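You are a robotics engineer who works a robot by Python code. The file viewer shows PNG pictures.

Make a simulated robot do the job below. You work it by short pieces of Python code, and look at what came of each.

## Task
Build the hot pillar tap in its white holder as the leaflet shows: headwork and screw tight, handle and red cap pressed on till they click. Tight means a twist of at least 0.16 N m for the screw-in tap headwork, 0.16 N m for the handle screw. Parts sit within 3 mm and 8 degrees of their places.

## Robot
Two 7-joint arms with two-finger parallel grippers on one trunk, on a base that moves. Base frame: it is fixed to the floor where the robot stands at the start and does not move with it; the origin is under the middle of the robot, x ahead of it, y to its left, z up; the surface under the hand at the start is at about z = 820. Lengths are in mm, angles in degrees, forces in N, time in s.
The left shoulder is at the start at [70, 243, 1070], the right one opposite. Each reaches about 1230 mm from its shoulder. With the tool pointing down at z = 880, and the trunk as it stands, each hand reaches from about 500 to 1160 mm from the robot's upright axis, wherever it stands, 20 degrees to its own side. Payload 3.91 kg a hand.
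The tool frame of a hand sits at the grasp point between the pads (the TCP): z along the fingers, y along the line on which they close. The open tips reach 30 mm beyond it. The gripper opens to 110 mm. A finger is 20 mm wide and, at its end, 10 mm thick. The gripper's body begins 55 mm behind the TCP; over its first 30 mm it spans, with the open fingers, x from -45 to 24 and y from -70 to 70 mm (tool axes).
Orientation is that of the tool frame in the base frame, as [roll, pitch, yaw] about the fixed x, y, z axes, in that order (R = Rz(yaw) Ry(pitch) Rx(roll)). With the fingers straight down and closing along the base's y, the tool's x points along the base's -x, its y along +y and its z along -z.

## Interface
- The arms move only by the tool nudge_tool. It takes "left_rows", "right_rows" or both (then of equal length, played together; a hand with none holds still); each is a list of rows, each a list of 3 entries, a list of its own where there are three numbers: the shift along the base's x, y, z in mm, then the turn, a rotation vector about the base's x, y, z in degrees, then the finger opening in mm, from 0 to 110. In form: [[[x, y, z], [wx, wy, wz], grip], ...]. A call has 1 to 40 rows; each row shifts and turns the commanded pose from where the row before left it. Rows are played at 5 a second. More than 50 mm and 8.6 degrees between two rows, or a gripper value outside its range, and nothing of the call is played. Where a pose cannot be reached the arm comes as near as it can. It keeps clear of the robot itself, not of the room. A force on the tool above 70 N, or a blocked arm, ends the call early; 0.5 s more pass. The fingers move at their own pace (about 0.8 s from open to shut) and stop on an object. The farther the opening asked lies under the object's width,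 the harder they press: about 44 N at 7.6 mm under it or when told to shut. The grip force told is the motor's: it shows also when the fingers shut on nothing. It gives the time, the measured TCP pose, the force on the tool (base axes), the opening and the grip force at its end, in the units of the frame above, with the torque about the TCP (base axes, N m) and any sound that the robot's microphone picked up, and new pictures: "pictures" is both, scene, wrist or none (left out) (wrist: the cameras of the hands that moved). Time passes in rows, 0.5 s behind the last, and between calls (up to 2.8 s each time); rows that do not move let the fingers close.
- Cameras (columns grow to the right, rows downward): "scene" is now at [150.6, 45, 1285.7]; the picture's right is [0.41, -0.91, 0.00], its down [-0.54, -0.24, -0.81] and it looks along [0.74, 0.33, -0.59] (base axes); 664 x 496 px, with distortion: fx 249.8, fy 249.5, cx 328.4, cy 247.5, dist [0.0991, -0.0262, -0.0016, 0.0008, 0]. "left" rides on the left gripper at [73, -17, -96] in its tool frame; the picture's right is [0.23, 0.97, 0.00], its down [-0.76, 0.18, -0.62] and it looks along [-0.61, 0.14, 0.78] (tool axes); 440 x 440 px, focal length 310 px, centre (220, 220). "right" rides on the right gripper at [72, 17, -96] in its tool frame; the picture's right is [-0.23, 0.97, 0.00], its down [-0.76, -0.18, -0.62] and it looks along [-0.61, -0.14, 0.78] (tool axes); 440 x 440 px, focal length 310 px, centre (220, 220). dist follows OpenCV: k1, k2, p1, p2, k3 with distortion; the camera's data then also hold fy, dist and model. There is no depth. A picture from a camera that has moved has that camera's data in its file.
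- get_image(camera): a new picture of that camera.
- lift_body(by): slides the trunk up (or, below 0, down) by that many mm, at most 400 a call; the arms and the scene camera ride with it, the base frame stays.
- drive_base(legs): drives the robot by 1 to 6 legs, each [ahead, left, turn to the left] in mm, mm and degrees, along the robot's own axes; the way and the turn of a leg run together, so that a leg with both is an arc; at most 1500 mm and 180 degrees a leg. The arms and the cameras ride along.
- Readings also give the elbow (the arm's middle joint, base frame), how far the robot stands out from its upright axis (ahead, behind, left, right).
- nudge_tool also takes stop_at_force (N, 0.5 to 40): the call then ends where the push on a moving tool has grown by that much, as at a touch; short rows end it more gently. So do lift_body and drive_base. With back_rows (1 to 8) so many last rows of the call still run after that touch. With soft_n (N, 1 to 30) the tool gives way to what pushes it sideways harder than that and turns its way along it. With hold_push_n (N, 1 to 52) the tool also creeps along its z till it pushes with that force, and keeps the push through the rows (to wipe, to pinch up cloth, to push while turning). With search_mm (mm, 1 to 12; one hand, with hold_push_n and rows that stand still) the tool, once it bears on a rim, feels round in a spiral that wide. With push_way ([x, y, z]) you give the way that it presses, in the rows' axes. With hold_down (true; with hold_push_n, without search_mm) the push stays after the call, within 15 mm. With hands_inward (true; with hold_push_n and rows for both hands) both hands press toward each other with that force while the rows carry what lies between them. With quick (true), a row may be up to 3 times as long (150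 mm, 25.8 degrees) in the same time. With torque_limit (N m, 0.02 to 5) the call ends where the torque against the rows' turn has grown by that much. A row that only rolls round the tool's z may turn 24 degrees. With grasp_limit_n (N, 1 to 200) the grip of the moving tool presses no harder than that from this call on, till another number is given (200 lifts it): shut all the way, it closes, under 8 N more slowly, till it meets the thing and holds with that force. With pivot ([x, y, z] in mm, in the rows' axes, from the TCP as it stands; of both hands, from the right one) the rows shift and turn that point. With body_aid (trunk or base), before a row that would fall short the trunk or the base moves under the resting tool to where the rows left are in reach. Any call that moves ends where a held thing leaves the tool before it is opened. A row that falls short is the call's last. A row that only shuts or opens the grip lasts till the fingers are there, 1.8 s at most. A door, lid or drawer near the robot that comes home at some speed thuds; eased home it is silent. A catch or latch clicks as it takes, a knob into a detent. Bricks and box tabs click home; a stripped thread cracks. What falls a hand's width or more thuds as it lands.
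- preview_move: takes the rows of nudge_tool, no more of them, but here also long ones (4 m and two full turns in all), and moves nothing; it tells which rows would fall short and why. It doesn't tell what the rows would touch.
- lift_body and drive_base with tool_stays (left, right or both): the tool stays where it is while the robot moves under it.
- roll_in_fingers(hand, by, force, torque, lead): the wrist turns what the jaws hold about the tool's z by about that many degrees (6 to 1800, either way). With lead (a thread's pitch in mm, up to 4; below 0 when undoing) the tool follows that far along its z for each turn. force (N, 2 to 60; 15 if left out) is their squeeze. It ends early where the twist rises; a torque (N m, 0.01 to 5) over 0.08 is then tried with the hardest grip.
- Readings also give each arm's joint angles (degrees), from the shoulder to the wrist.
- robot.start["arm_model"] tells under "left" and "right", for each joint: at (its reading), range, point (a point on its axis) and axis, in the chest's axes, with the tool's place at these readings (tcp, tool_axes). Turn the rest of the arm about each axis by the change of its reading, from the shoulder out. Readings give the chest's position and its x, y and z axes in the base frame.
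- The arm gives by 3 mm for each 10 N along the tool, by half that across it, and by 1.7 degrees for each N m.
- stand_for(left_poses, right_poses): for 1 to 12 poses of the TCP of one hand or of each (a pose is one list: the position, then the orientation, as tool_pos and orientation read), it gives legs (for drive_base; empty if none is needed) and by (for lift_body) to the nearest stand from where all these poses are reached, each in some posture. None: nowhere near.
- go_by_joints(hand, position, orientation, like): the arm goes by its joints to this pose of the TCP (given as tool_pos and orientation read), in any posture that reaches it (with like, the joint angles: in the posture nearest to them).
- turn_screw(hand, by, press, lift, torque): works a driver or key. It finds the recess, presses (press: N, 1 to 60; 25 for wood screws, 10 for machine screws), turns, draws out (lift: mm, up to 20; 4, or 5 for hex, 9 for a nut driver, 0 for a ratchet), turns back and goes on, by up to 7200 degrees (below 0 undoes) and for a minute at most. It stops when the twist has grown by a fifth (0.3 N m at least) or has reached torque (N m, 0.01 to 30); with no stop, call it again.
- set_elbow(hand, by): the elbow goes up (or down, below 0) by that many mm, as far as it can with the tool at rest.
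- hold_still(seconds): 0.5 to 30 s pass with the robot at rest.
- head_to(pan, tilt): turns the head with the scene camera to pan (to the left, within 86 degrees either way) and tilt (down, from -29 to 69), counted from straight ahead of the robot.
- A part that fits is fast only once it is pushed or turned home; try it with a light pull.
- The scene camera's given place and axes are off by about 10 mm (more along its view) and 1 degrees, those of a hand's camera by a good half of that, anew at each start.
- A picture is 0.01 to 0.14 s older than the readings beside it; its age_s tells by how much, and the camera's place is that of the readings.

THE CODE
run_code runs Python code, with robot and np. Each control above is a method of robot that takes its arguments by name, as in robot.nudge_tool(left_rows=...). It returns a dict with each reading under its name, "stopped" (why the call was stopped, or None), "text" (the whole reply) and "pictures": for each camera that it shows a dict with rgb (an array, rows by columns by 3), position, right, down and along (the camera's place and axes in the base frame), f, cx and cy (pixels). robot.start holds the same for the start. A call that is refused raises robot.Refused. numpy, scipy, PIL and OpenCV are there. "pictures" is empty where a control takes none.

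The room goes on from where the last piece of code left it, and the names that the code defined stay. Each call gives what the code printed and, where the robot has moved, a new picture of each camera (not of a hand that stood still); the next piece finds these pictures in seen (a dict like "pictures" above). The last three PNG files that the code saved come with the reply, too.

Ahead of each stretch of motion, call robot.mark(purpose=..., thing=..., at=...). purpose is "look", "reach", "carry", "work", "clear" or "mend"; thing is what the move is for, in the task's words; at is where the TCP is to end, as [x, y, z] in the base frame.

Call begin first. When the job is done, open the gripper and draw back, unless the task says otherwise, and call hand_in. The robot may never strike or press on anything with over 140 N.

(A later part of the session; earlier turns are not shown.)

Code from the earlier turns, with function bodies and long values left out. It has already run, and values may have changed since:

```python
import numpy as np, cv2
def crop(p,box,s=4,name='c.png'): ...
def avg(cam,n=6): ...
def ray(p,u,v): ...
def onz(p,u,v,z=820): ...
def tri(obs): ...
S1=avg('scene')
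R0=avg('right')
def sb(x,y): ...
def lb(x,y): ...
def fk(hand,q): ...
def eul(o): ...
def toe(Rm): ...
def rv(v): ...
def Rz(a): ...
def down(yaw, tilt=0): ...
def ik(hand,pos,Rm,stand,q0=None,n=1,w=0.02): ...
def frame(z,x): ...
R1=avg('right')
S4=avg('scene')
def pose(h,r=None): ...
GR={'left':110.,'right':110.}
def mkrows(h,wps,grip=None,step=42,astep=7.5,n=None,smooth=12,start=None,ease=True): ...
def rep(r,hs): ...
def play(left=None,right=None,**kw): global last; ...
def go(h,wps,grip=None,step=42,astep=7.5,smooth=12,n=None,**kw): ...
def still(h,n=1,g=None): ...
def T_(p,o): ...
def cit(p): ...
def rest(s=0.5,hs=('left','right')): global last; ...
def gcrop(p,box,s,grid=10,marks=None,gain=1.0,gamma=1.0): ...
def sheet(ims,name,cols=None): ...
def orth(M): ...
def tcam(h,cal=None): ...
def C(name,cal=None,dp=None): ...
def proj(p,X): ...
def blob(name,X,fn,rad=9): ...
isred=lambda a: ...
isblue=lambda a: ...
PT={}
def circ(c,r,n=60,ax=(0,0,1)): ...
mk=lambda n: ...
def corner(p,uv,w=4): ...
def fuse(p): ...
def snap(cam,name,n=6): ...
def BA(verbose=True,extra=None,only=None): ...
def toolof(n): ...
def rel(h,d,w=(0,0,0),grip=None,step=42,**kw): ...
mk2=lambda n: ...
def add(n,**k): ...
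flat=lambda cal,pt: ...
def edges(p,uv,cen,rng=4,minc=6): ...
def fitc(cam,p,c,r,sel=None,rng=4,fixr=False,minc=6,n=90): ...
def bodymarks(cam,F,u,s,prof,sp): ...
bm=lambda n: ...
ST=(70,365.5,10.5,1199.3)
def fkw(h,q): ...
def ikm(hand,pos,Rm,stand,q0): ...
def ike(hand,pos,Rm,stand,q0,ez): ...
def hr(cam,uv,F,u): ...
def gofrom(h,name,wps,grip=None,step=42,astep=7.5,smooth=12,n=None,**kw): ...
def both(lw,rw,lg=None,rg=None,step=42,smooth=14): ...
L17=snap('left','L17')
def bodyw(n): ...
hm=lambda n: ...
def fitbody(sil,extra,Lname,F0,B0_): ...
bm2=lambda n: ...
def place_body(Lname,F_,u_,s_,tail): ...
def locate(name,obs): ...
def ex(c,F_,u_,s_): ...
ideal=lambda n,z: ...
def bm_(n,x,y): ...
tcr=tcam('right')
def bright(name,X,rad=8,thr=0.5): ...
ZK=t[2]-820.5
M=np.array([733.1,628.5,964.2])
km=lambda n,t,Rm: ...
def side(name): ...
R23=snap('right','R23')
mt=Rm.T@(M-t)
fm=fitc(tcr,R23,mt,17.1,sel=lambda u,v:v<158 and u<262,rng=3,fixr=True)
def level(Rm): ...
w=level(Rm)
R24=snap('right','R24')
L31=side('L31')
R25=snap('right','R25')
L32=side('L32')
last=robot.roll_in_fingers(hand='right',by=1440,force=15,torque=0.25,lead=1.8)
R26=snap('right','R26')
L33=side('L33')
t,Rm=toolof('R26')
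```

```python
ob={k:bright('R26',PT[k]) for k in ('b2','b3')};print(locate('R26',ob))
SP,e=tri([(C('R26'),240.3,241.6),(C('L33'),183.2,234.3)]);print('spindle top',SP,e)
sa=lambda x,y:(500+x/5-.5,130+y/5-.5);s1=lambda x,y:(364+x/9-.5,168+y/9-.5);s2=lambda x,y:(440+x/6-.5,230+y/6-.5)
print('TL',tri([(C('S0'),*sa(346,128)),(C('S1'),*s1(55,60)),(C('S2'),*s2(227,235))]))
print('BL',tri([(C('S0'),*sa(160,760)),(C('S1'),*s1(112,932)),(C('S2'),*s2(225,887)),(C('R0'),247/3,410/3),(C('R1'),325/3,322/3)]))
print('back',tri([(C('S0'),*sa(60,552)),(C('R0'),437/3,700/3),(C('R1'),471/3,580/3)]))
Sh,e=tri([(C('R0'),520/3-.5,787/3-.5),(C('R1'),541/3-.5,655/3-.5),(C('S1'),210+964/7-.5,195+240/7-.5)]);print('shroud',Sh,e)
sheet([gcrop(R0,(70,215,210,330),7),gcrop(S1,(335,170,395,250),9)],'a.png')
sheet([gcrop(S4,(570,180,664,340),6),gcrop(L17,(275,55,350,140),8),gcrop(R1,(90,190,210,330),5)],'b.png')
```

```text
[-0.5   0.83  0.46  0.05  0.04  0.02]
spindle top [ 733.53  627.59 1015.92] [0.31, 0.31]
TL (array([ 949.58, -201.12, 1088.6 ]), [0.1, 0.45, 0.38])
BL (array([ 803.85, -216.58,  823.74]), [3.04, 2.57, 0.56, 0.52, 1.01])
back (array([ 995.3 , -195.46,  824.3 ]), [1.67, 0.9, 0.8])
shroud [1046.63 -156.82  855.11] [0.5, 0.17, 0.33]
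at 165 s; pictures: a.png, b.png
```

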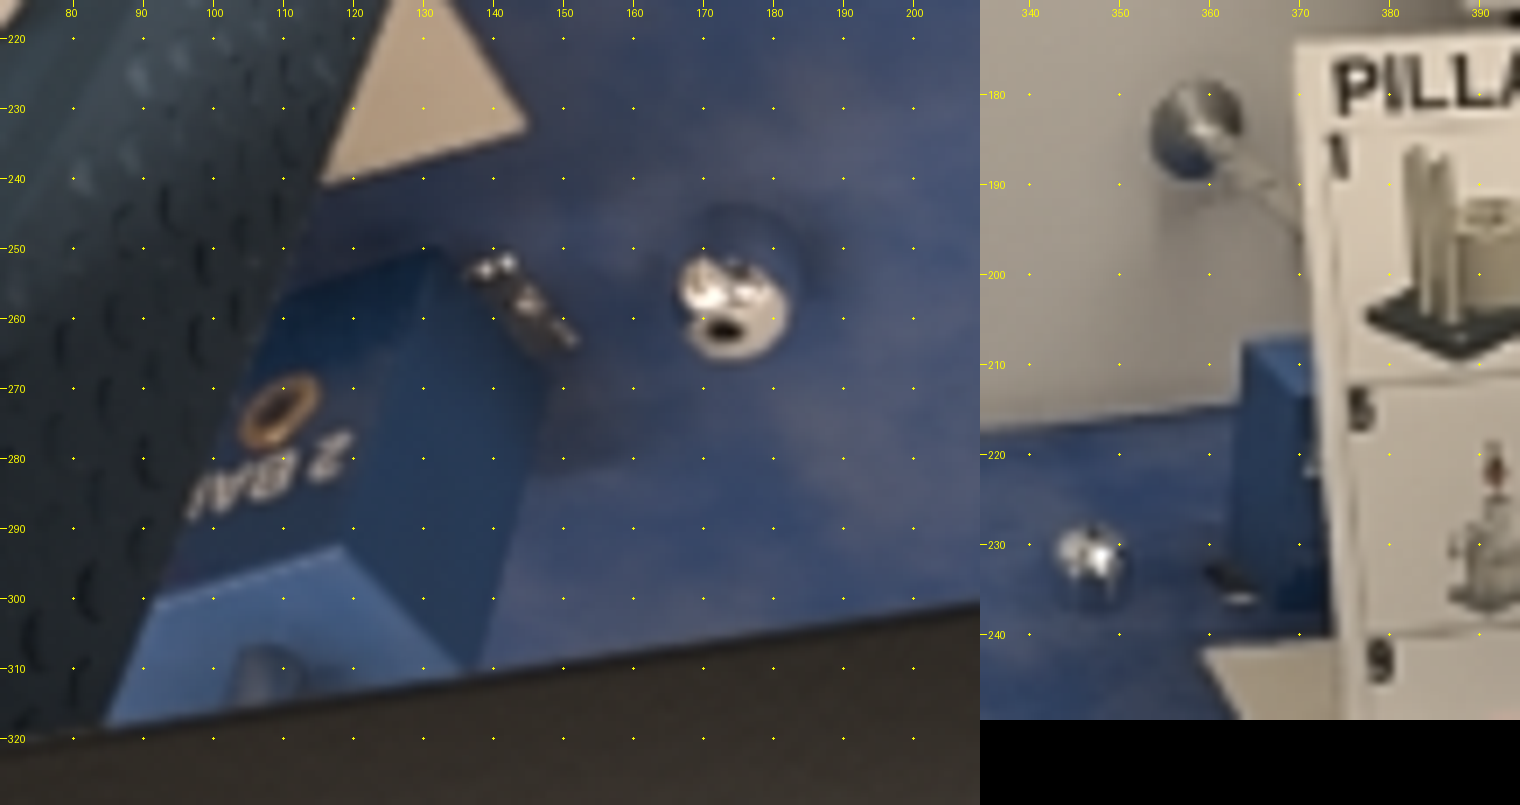

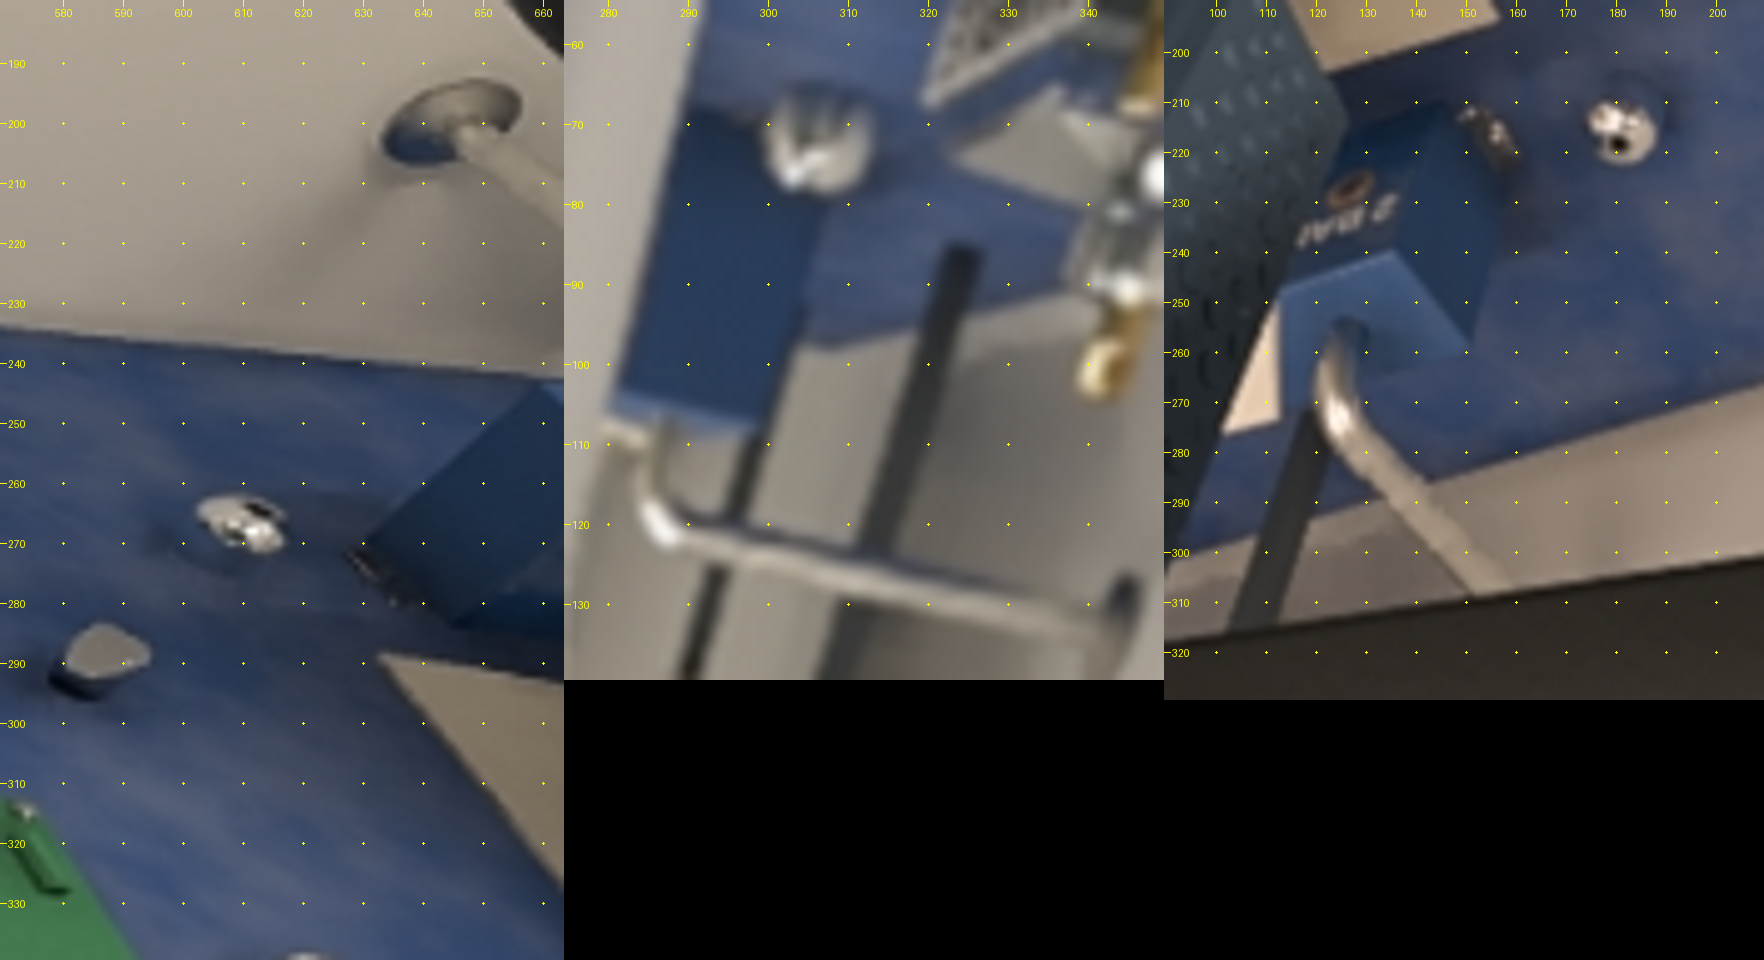

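```python
TL=np.array([949.6,-201.1,1088.6]);BLc=np.array([803.9,-216.6,823.7]);LD=Rz(6.5)@[0,-1,0]
LP=np.array([BLc+(TL-BLc)*a+LD*b for a in np.linspace(0,1,20) for b in np.linspace(0,380,20)])
def clear(q):
    p,Rr,pts=fkw('right',q);pts=pts+[7,5,-6]
    seg=np.array([pts[4]+(pts[5]-pts[4])*a for a in np.linspace(-0.4,1,40)])
    return round(float(np.linalg.norm(seg[:,None]-LP[None],axis=2).min()))
print('box',tri([(C('R0'),118.7,292.7),(C('R1'),135.7,239.7),(C('L17'),280,103)]))
Rs=down(-80,26);Gs=np.array([Sh[0],Sh[1],836]);ts=Gs-Rs[:,2]*19
for ez in (1050,1120,1200):
    q=ike('right',ts,Rs,ST,[85,50,-90,80,-90,80,-60],ez);print(q,clear(q[0]))
robot.mark(purpose="clear", thing="screw-in tap headwork", at=[733,626,1070])
p,Rm=pose('right')
play(right=mkrows('right',[(p+[0,0,62],Rm)],grip=50,step=35,ease=False))
robot.mark(purpose="reach", thing="chrome shroud", at=[float(x) for x in ts])
rows=mkrows('right',[([790,530,1065],down(-77,4)),([1010,-50,1010],Rs),(ts-Rs[:,2]*90,Rs)],grip=52)
print(robot.preview_move(right_rows=rows)['text'])
play(right=rows+still('right',1,52));print('clear',clear(last['right_joint angles']))
R27=snap('right','R27')
shm=lambda n,c:[(proj(C(n),circ([c[0],c[1],820.5+hh],r)),'red') for hh,r in ((0,16.5),(22,16.5),(34,5))]
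sheet([gcrop(R27,(170,65,290,185),8,marks=shm('R27',Sh))],'a.png')
```

```text
box (array([1024.72, -232.24,  927.  ]), [0.8, 1.98, 2.63])
(array([  60.,   56.,  -60.,   72., -132.,   94.,  -78.]), 0.0, 20.5, array([ 549., -230., 1050.])) 85
(array([  75.,   59.,  -85.,   72., -120.,   87.,  -73.]), 0.0, 27.8, array([ 561., -240., 1120.])) 80
(array([  93.,   57., -114.,   72., -107.,   77.,  -69.]), 0.0, 32.6, array([ 580., -229., 1200.])) 90
right pos [730.8, 623.8, 1059.7] ori [-179.6, 0.8, 104.1] F [-1.1, -0.7, 0.3] T [0.02, 0.01, 0.04] open 50.0 gf 0.0 q [88.5, 16.4, -82.0, 100.1, -90.2, 98.4, -9.9] elb [723.5, 128.0, 1189.9]
  t 165.5 stopped None chest [77.9, 374.2, 1197.5] ["right joints allow a turn about the tool's z of: [180.0, -160.0]"]
every row is in reach
right pos [1040.5, -106.4, 935.9] ori [-180.0, 25.6, 99.9] F [0.2, 0.0, -0.5] T [-0.01, -0.02, 0.03] open 53.1 gf 0.1 q [89.4, 59.0, -98.3, 77.8, -112.7, 89.9, -68.5] elb [567.2, -235.6, 1188.4]
  t 170.8 stopped None chest [78.3, 369.2, 1196.6] ["right joints allow a turn about the tool's z of: [250.0, -100.0]"]
clear 121
at 171 s; pictures: scene, right, a.png
```

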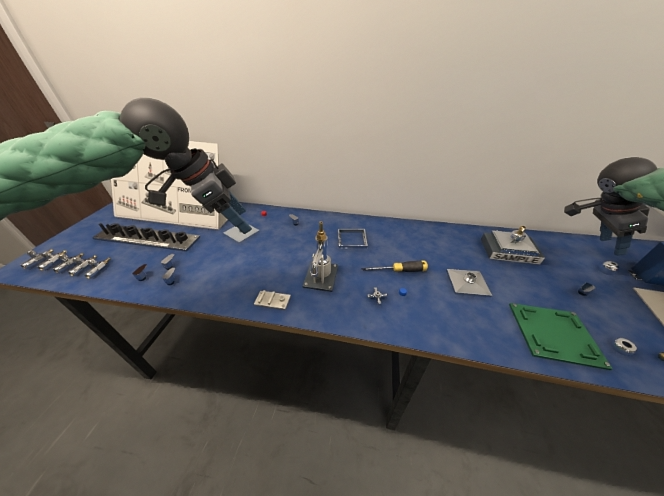

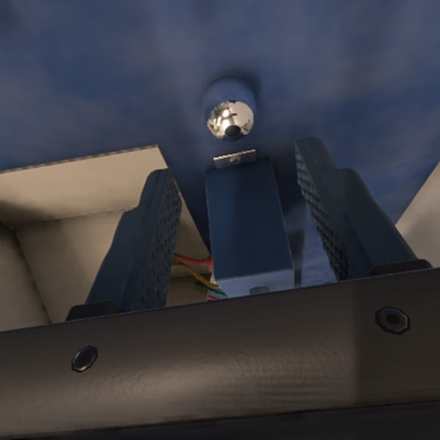

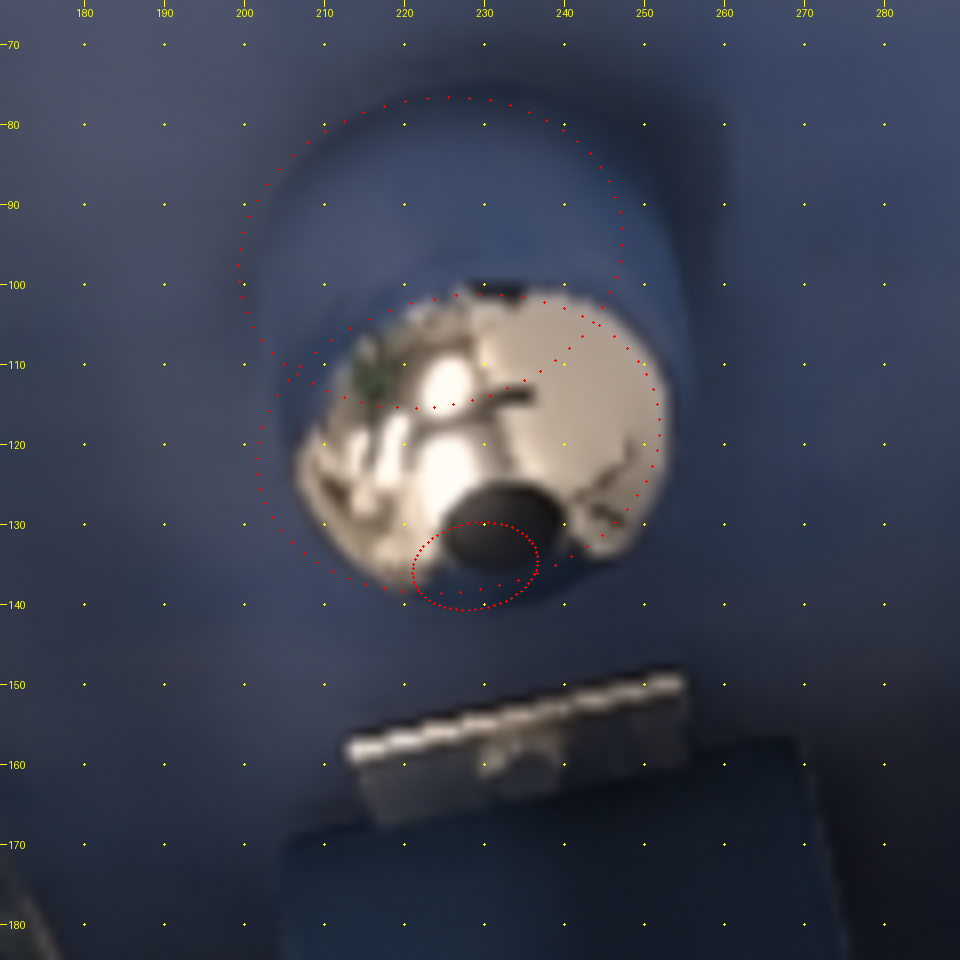

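```python
c=C('R27');Sh2,e=tri([(c,232.3,130.3),(C('R0'),172.8,261.7),(C('R1'),180.5,218.2),(C('S4'),612.5,264.4)]);print(Sh2,e)
Sh3=onz(c,232.3,130.3,Sh2[2]);print(Sh3,[hr(c,uv,np.array([Sh3[0],Sh3[1],820.5]),np.array([0,0,1.])) for uv in [(202.3,100),(204.5,120),(256,107),(252,91)]],np.linalg.norm((onz(c,228,77,820.5)-Sh3)[:2]))
Gs=np.array([Sh3[0],Sh3[1],835.5]);ts=Gs-Rs[:,2]*20
t,Rm=toolof('R27')
play(right=mkrows('right',[(ts-Rs[:,2]*38,Rs)],step=20,start=(t,Rm))+still('right',2));print('clear',clear(last['right_joint angles']))
R28=snap('right','R28');t,Rm=toolof('R28');print(Rm.T@(Gs-t))
HS=Sh2[2]-820.5
shm=lambda n,c:[(proj(C(n),circ([c[0],c[1],820.5+hh],r)),'red') for hh,r in ((0,17.3),(20,17.3),(HS,4.8))]
sheet([gcrop(R28,(170,90,300,220),8,marks=shm('R28',Sh3),gain=1.5)],'a.png')
```

```text
[1049.4  -157.15  852.12] [1.4, 0.72, 0.74, 1.23]
[1049.06 -155.09  852.12] [array([ 2.44, 17.01]), array([20.63, 16.9 ]), array([ 17.62, -17.44]), array([  2.69, -17.01])] 14.272205401856176
right pos [1041.8, -130.4, 885.7] ori [-180.0, 26.1, 99.9] F [-0.3, 0.4, 0.1] T [-0.01, -0.02, 0.0] open 53.1 gf 0.1 q [86.0, 58.9, -98.9, 75.1, -113.9, 85.7, -69.2] elb [567.1, -238.4, 1172.6]
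  t 172.1 stopped None chest [78.4, 369.1, 1196.6] ['left_mean force: [-0.12, -0.53, 0.0]', 'right_mean force: [0.34, -0.39, -0.22]', "right joints allow a turn about the tool's z of: [250.0, -100.0]"]
clear 98
[-0.62  1.68 55.84]
at 172 s; pictures: scene, right, a.png
```

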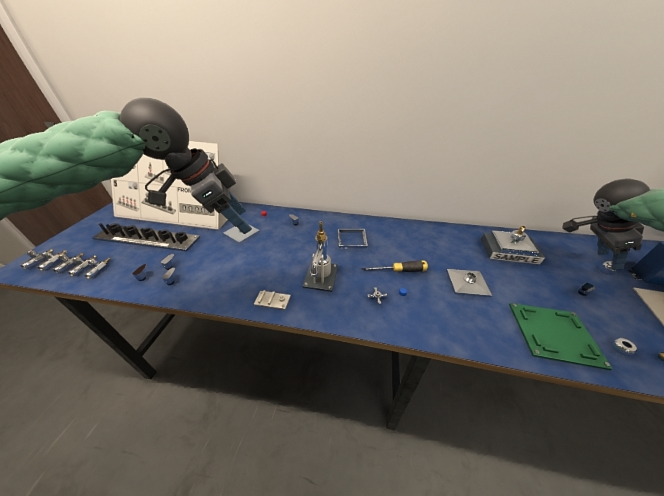

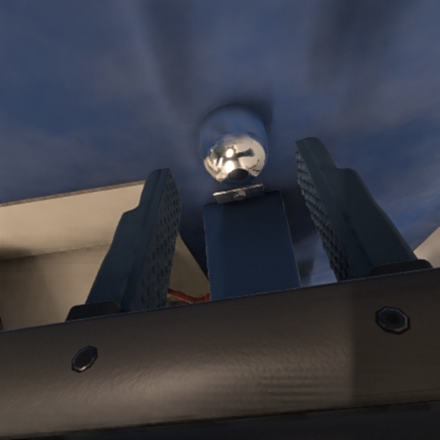

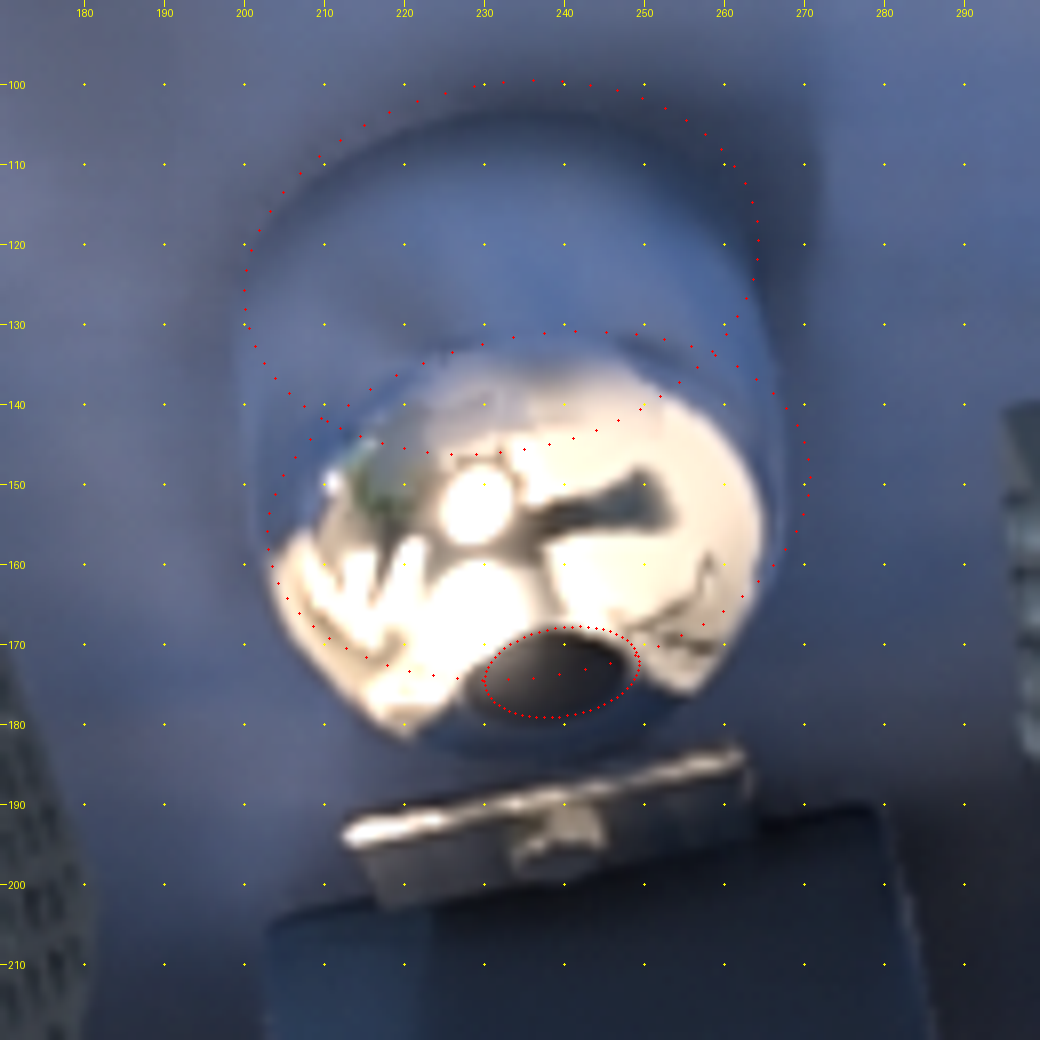

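```python
c=C('R28');Sh4=onz(c,238,174.2,851);print(Sh4,np.linalg.norm((onz(c,235,103,820.5)-Sh4)[:2]))
Gs=np.array([Sh4[0],Sh4[1],835.5]);ts=Gs-Rs[:,2]*20
r=play(right=mkrows('right',[(ts,Rs)],grip=46,step=10,start=(t,Rm)),stop_at_force=3);print('clear',clear(last['right_joint angles']))
R29=snap('right','R29');t,Rm=toolof('R29');print(Rm.T@(Gs-t))
if not r['stopped']: play(right=still('right',3,0),grasp_limit_n=18)
R30=snap('right','R30');HS=30.5
sheet([gcrop(R29,(170,110,300,250),6,marks=shm('R29',Sh4),gain=1.5),gcrop(R30,(170,110,300,250),6,marks=shm('R30',Sh4),gain=1.5)],'a.png')
```

```text
[1048.38 -157.03  851.  ] 17.20279498433338
right pos [1047.3, -147.1, 854.5] ori [-179.9, 26.1, 99.9] F [0.8, -0.3, 0.5] T [0.01, 0.03, 0.0] open 46.1 gf 0.1 q [83.9, 58.4, -99.1, 72.2, -114.2, 82.8, -70.3] elb [570.5, -233.5, 1161.9]
  t 174.0 stopped None chest [78.5, 369.1, 1196.6] ["right joints allow a turn about the tool's z of: [250.0, -100.0]"]
clear 82
[-0.32 -1.15 21.13]
right pos [1047.2, -146.8, 854.5] ori [-179.7, 26.0, 100.0] F [-0.3, 0.0, 0.0] T [0.01, -0.02, 0.01] open 33.6 gf 15.3 q [83.9, 58.3, -99.1, 72.1, -114.0, 82.9, -70.5] elb [568.2, -231.3, 1157.2]
  t 175.5 stopped None chest [78.5, 369.1, 1196.6] ['left_mean force: [0.18, -0.16, 0.19]', 'right_mean force: [0.25, 0.1, -0.06]', "right joints allow a turn about the tool's z of: [250.0, -100.0]"]
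at 176 s; pictures: scene, right, a.png
```

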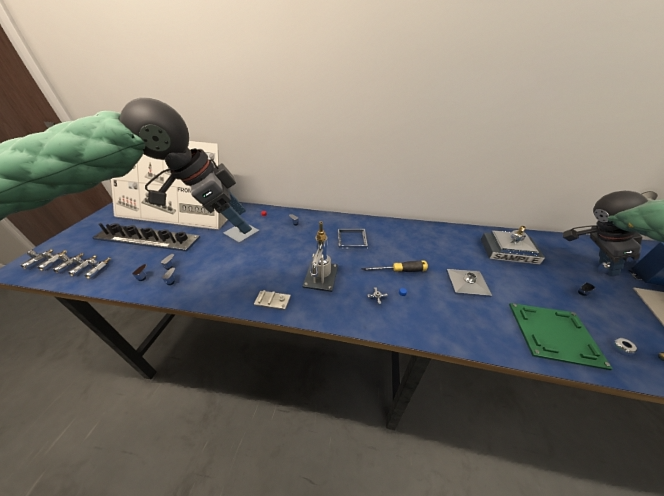

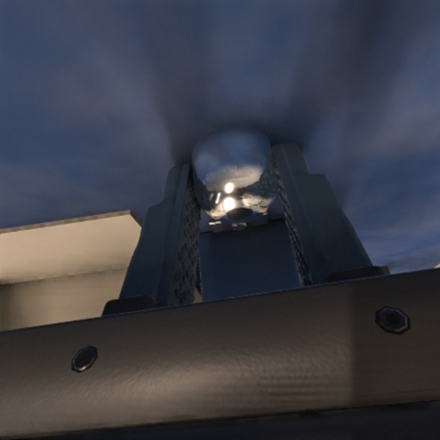

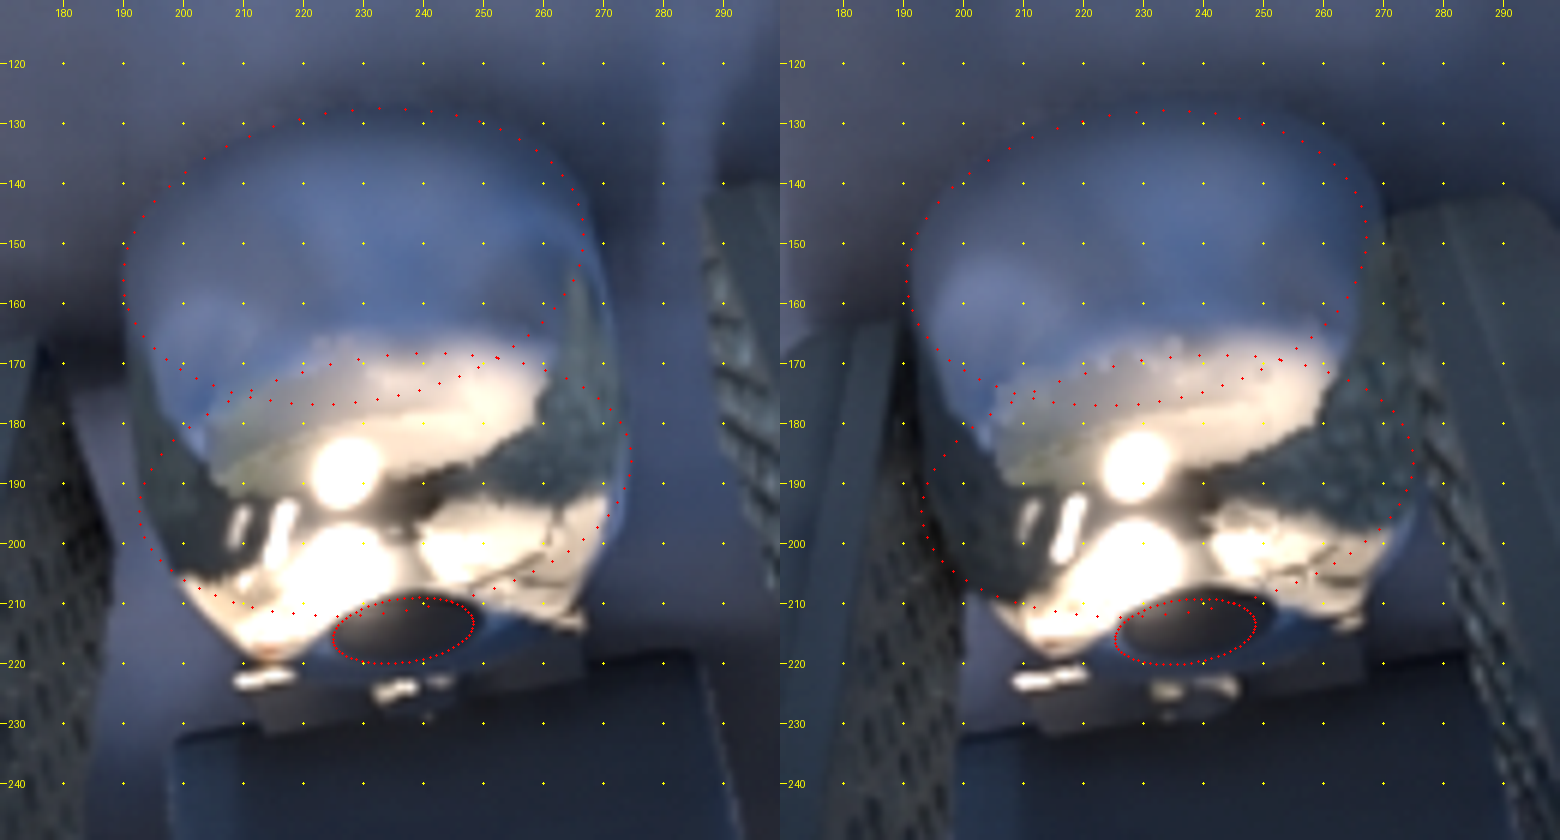

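```python
t,Rm=toolof('R30');ax_t=Rm.T@[0,0,1.];ax_t[1]=0;ax_t/=np.linalg.norm(ax_t)
h0=Rm.T@(Sh4-t);o,d=ray(tcr,239.3,213.2);hole_t=o+d*((h0-o)@d);print(h0,hole_t)
Rs2=down(35,np.degrees(np.arctan2(abs(ax_t[0]),-ax_t[2])));print(Rs2@ax_t)
SPx=np.array([733.4,627.9,1015.9])
th=SPx+[0,0,HS+10]-Rs2@hole_t
robot.mark(purpose="carry", thing="chrome shroud over the headwork", at=[float(th[0]),float(th[1]),float(th[2]-61)])
rows=mkrows('right',[(t+[-3,14,55],Rm),([1015,-50,1000],Rm),(th+[20,-90,25],Rs2),(th+[0,0,22],Rs2),(th,Rs2)],start=(t,Rm))
print(len(rows),robot.preview_move(right_rows=rows)['text'])
play(right=rows)
r=play(right=[[[0,0,-4],[0,0,0],0]]*2,stop_at_force=3)
R31=snap('right','R31');L34=side('L34');t,Rm=toolof('R31');print(t+Rm@hole_t)
def shw(n,t,Rm): return [(proj(C(n),circ(t+Rm@(hole_t-ax_t*hh),r,40)),'red') for hh,r in ((0,5),(HS,17.3))]+[(proj(C(n),circ(SPx,4.3,20)),'lime'),(proj(C(n),circ(M,17.1)),'lime')]
sheet([gcrop(R31,(160,20,300,240),4.5,marks=shw('R31',t,Rm)),gcrop(L34,(140,175,220,285),9,marks=shw('L34',t,Rm))],'a.png')
```

```text
[-7.37 -1.09  7.35] [-6.97 -0.07  7.74]
[-0.  0.  1.]
24 every row is in reach
right pos [724.8, 621.9, 1058.5] ori [179.5, 25.8, -145.0] F [0.3, -0.4, 0.7] T [-0.04, 0.02, 0.0] open 33.6 gf 15.4 q [95.5, 22.1, -91.4, 113.6, -109.4, 78.3, -110.3] elb [716.7, 71.5, 1246.7]
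  t 181.5 stopped None chest [78.8, 374.0, 1197.9] ["right joints allow a turn about the tool's z of: [310.0, -60.0]"]
right pos [725.0, 622.4, 1052.1] ori [179.5, 25.8, -145.0] F [-0.3, -0.1, 0.0] T [0.0, 0.02, -0.01] open 33.6 gf 15.5 q [95.1, 22.0, -91.8, 113.6, -110.1, 78.0, -110.0] elb [717.8, 69.9, 1242.0]
  t 182.3 stopped None chest [78.9, 374.2, 1197.8] ["right joints allow a turn about the tool's z of: [310.0, -60.0]"]
[ 733.09  628.12 1047.85]
at 182 s; pictures: scene, right, a.png
```

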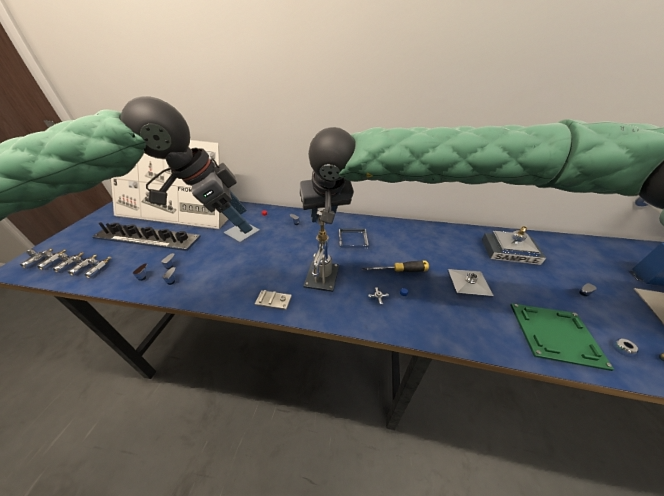

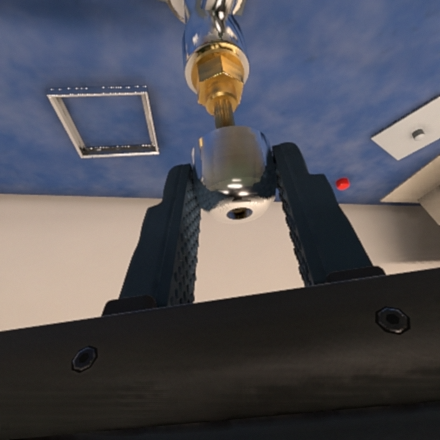

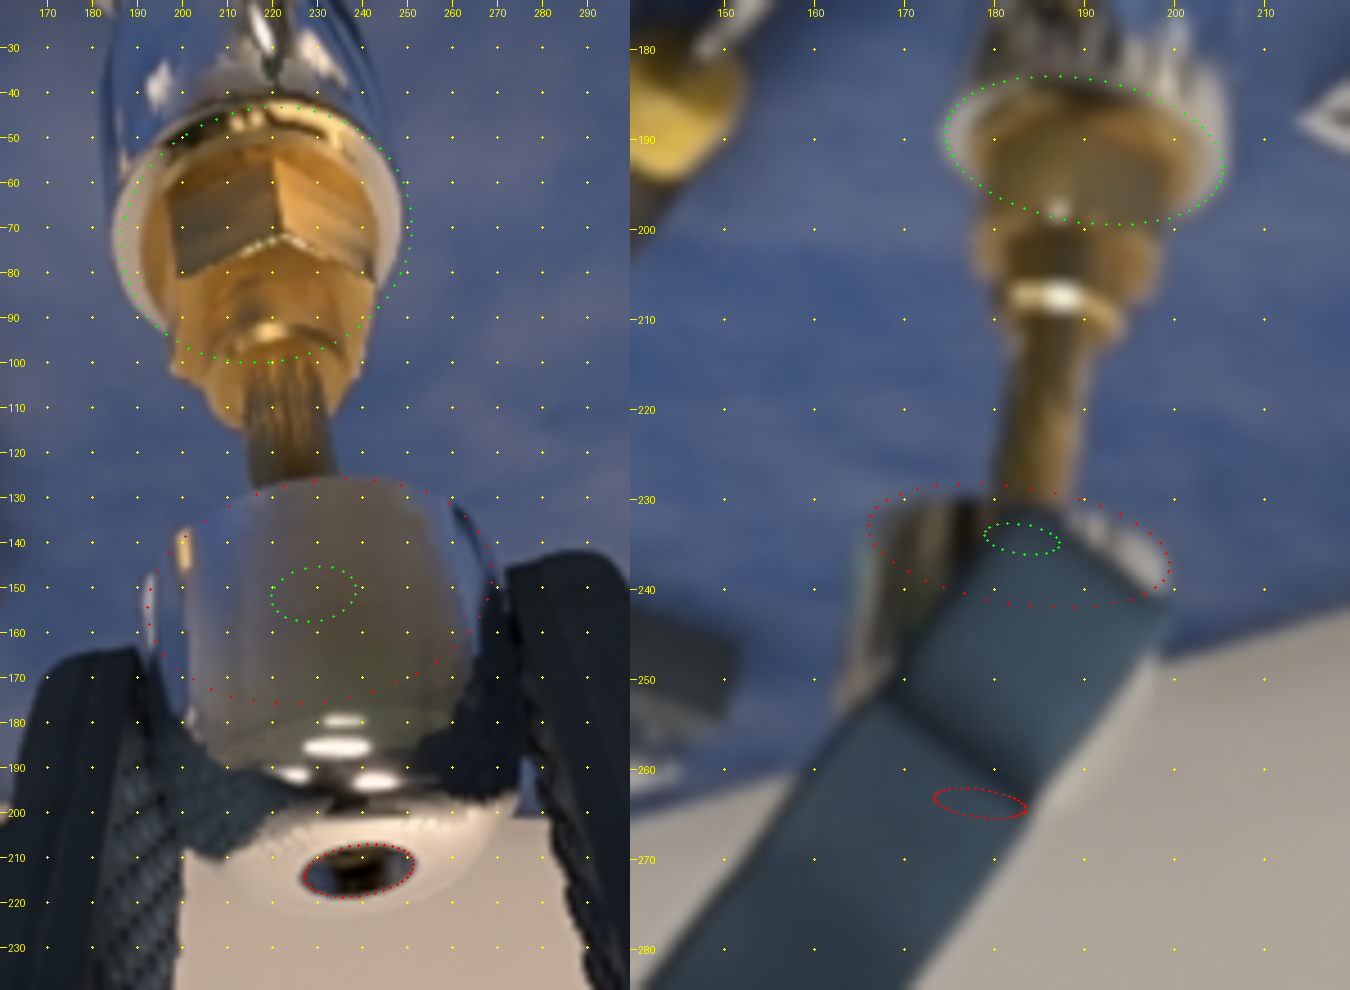

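```python
r=play(right=[[[1.2,-0.75,-3],[0,0,0],0]]+[[[0,0,-5],[0,0,0],0]]*4+[[[0,0,-2],[0,0,0],0]]*2,stop_at_force=2.5)
R32=snap('right','R32');L35=side('L35');t,Rm=toolof('R32');print(t+Rm@hole_t)
fm=fitc(C('R32'),R32,M,17.1,sel=lambda u,v:v<112,rng=4,fixr=True);print(fm[:3])
sheet([gcrop(R32,(160,40,300,240),5,marks=shw('R32',t,Rm)),gcrop(L35,(140,170,220,270),10,marks=shw('L35',t,Rm))],'a.png')
```

```text
right pos [726.4, 620.9, 1023.5] ori [179.5, 25.8, -145.0] F [-0.3, -0.7, -0.3] T [-0.01, -0.02, -0.01] open 33.6 gf 15.7 q [93.5, 22.1, -93.2, 113.6, -112.3, 76.9, -109.6] elb [717.8, 72.6, 1225.4]
  t 184.1 stopped None chest [78.8, 374.1, 1197.8] ["right joints allow a turn about the tool's z of: [310.0, -70.0]"]
[ 734.46  625.96 1019.45]
(array([734.38, 627.51, 964.2 ]), 17.1, 0.3)
at 184 s; pictures: scene, right, a.png
```

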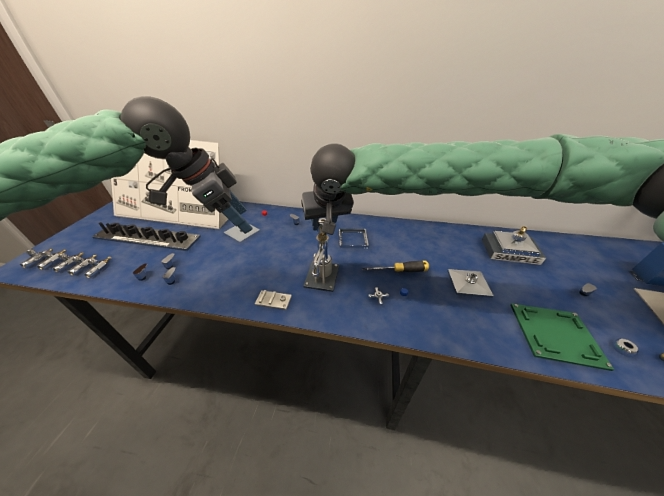

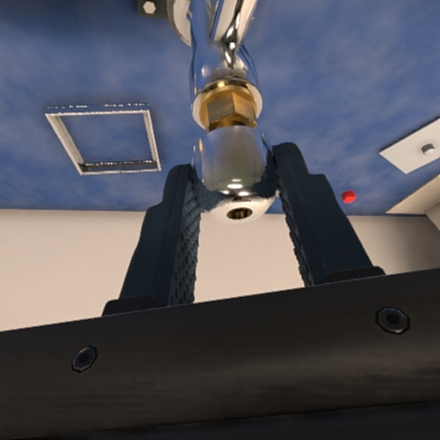

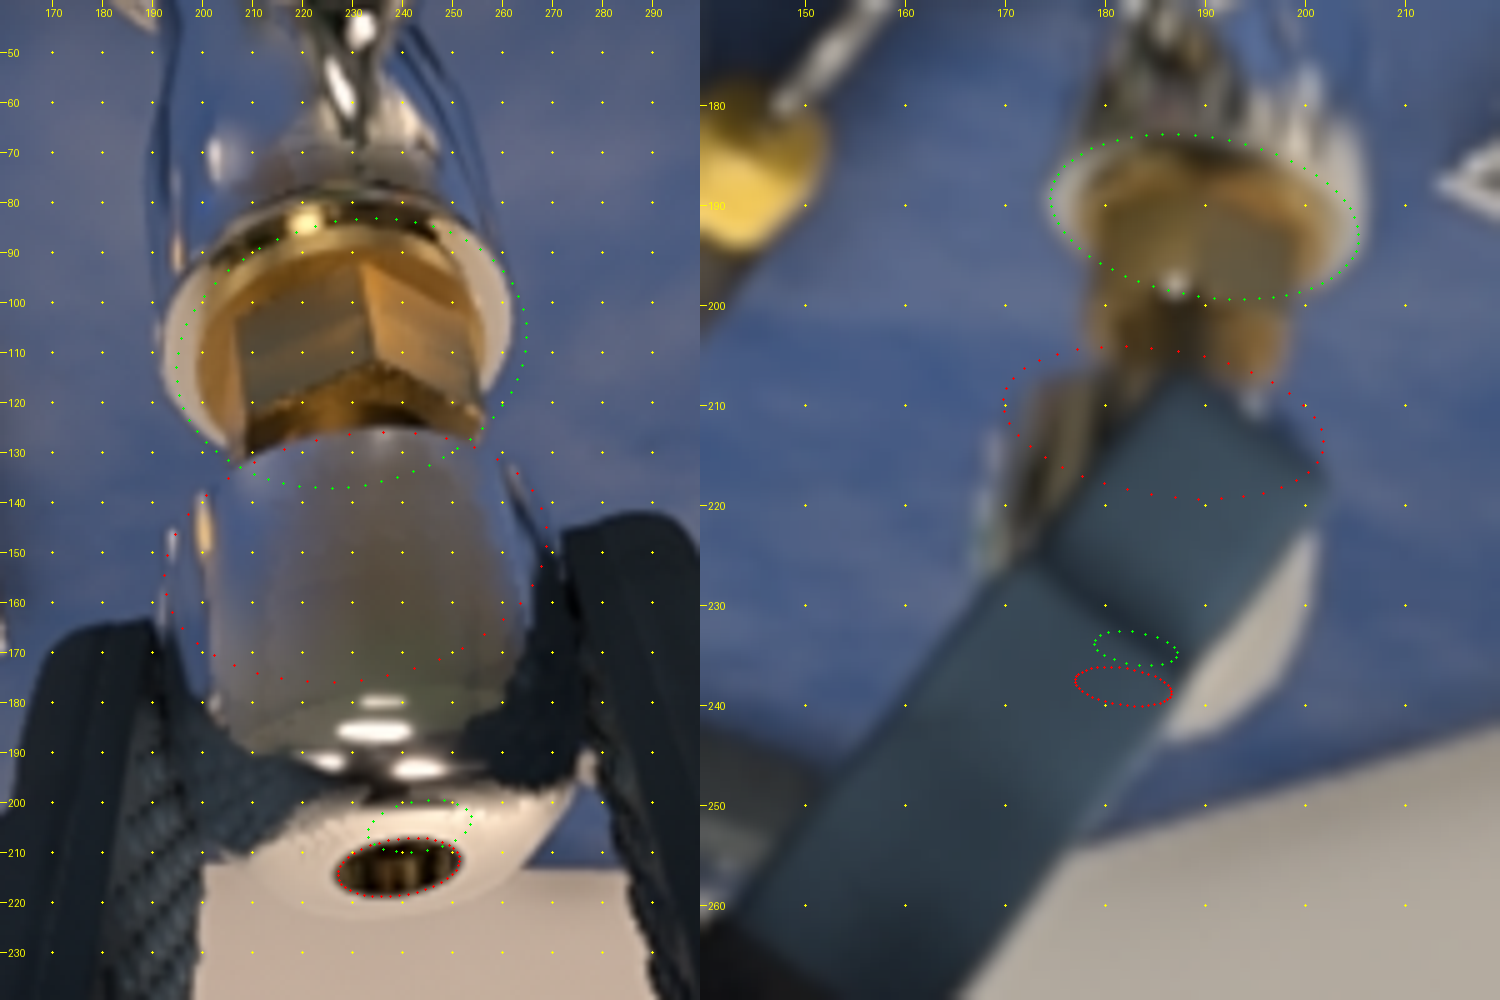

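```python
r=play(right=[[[0,1.0,-0.5],[0,0,0],0]]+[[[0,0,-1.5],[0,0,0],0]]*4+[[[0,0,-3],[0,0,0],0]]*5+[[[0,0,-1.5],[0,0,0],0]]*7,stop_at_force=4)
R33=snap('right','R33');L36=side('L36');t,Rm=toolof('R33');print(t+Rm@hole_t,'bottom',(t+Rm@hole_t)[2]-HS)
sheet([gcrop(R33,(160,80,300,280),5,marks=shw('R33',t,Rm)),gcrop(L36,(150,160,230,260),10,marks=shw('L36',t,Rm))],'a.png')
```

```text
right pos [726.2, 621.3, 997.4] ori [179.4, 25.7, -144.9] F [-0.6, 0.4, -1.3] T [-0.02, 0.01, 0.04] open 33.6 gf 15.3 q [91.8, 22.0, -94.4, 113.4, -114.6, 75.8, -109.1] elb [721.5, 71.4, 1212.6]
  t 188.0 stopped stopped in row 17 (right hand): the force on the tool changed by as much as was asked; the commanded pose now lies on the row's line, as far along as the tool got chest [78.8, 374.2, 1197.8] ["right joints allow a turn about the tool's z of: [310.0, -70.0]", "stopped in row 17 (right hand): the force on the tool changed by as much as was asked; the commanded pose now lies on the row's line, as far along as the tool got"]
[734.97 626.71 994.07] bottom 963.5708439840346
at 188 s; pictures: scene, right, a.png
```

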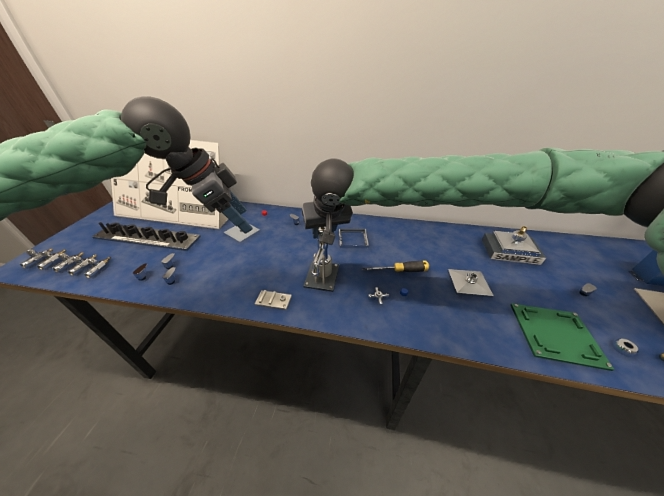

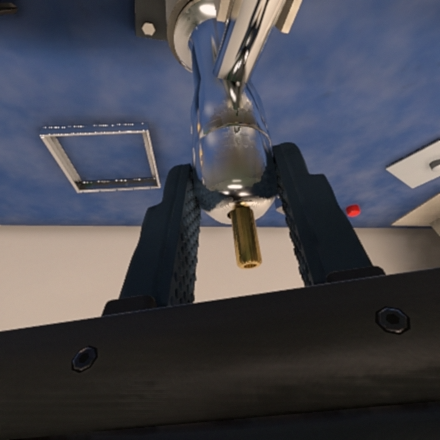

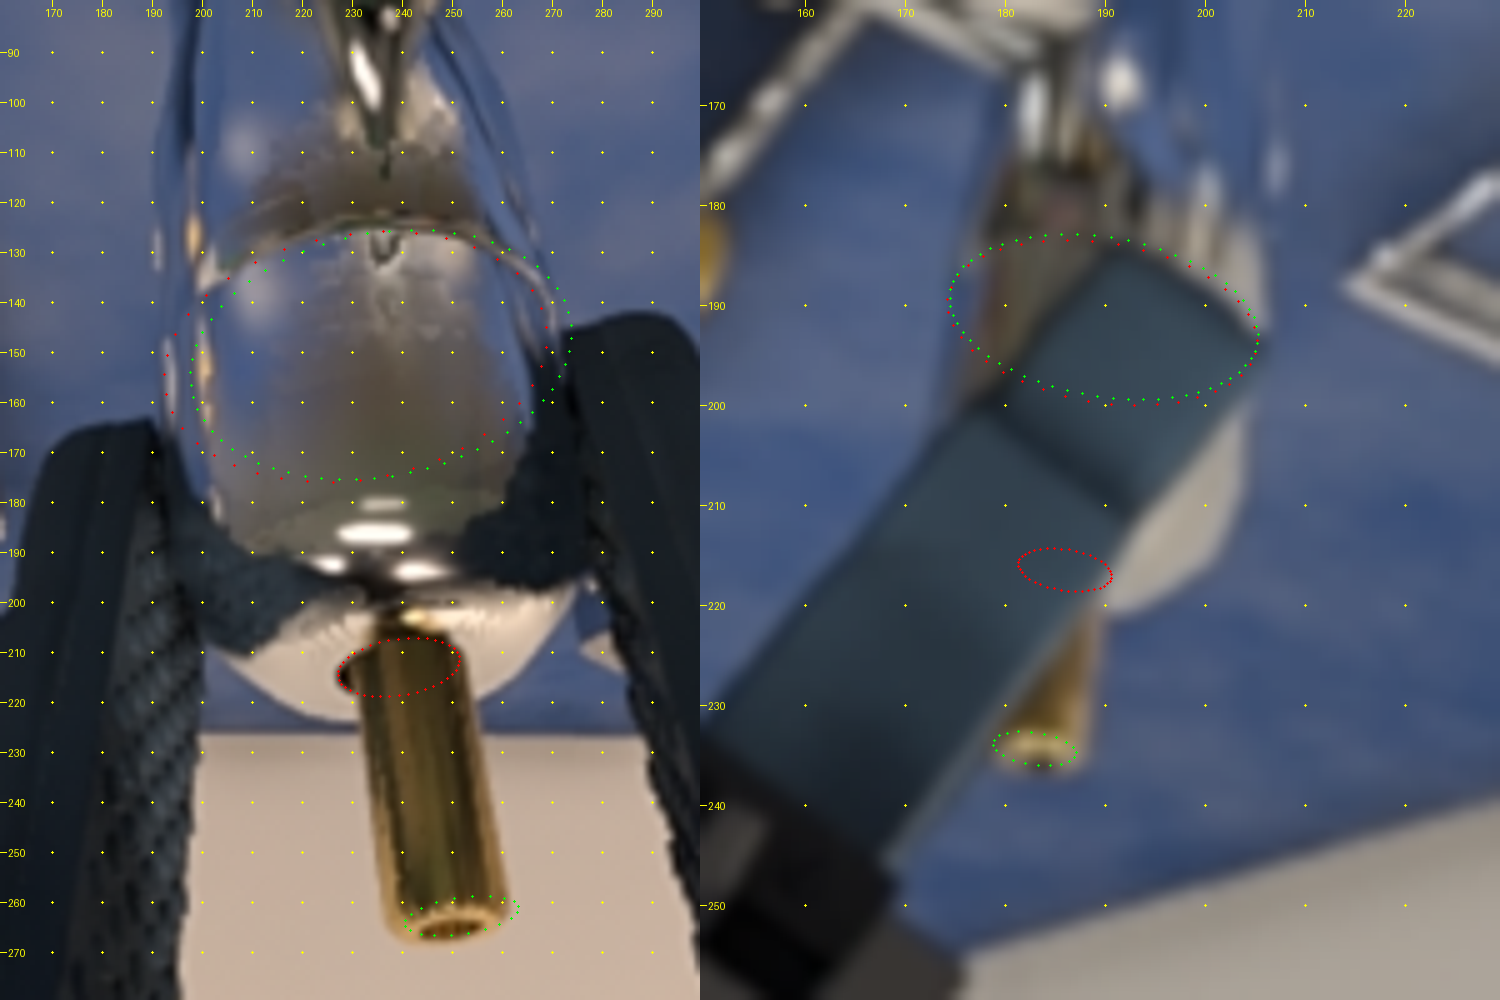

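```python
Hd=PT['Hd'].copy()
print(tri([(C('R3'),89.5,11),(C('R8'),165.5,162)]),tri([(C('R3'),127.5,56),(C('R8'),202.5,194)]))
E=np.array([onz(C('R3'),*uv,832) for uv in [(89.5,11),(127.5,56),(96,82.5),(56.5,43)]]);print(E,E.mean(0))
a1=np.degrees(np.arctan2(*(E[2]-E[0])[[1,0]]));a2=np.degrees(np.arctan2(*(E[1]-E[3])[[1,0]]))-90;print(a1,a2,np.linalg.norm(E[2]-E[0]))
ya=(a1+a2)/2;yh=ya-45
robot.mark(purpose="clear", thing="chrome shroud", at=[706,607,1060])
p,Rm=pose('right')
play(right=still('right',1,52)+mkrows('right',[(p-Rm[:,2]*50+[0,0,15],Rm)],grip=52,step=28))
L37=side('L37');R34=snap('right','R34')
robot.mark(purpose="reach", thing="cross handle", at=[float(Hd[0]),float(Hd[1]),854])
p,Rm=pose('right')
play(right=mkrows('right',[([700,500,1020],down(yh+8,6)),([Hd[0],Hd[1],935],down(yh)),([Hd[0],Hd[1],895],down(yh))],grip=48)+still('right',2,48))
R35=snap('right','R35')
sheet([gcrop(R35,(150,70,320,230),6,marks=[(proj(C('R35'),np.r_[E,[Hd]]),'lime')]),gcrop(L37,(160,160,220,250),10)],'a.png')
```

```text
(array([675.13, 434.71, 833.54]), [0.22, 0.22]) (array([689.64, 468.  , 828.76]), [0.32, 0.32])
[[675.58 434.74 832.  ]
 [687.88 468.03 832.  ]
 [721.55 456.26 832.  ]
 [709.52 422.59 832.  ]] [698.63 445.41 832.  ]
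25.081001768890268 25.464641976002 50.75470772937903
right pos [710.0, 609.1, 1056.5] ori [179.4, 25.7, -144.9] F [0.1, -0.4, -0.7] T [-0.04, -0.02, 0.02] open 52.0 gf 0.1 q [95.4, 23.3, -91.4, 116.5, -109.9, 78.9, -108.7] elb [715.7, 61.9, 1246.7]
  t 189.7 stopped None chest [78.6, 374.0, 1197.8] ["right joints allow a turn about the tool's z of: [300.0, -70.0]"]
right pos [698.9, 445.2, 894.0] ori [-179.7, 0.1, 160.5] F [-1.1, 0.2, 0.3] T [0.0, 0.01, 0.03] open 47.8 gf 0.1 q [83.3, 36.0, -94.8, 118.1, -99.5, 85.0, -67.0] elb [682.5, -56.9, 1143.1]
  t 192.5 stopped None chest [77.8, 373.3, 1197.0] ['left_mean force: [0.13, -0.23, 0.09]', 'right_mean force: [-0.17, -0.1, -0.4]', "right joints allow a turn about the tool's z of: [240.0, -100.0]"]
at 193 s; pictures: scene, right, a.png
```

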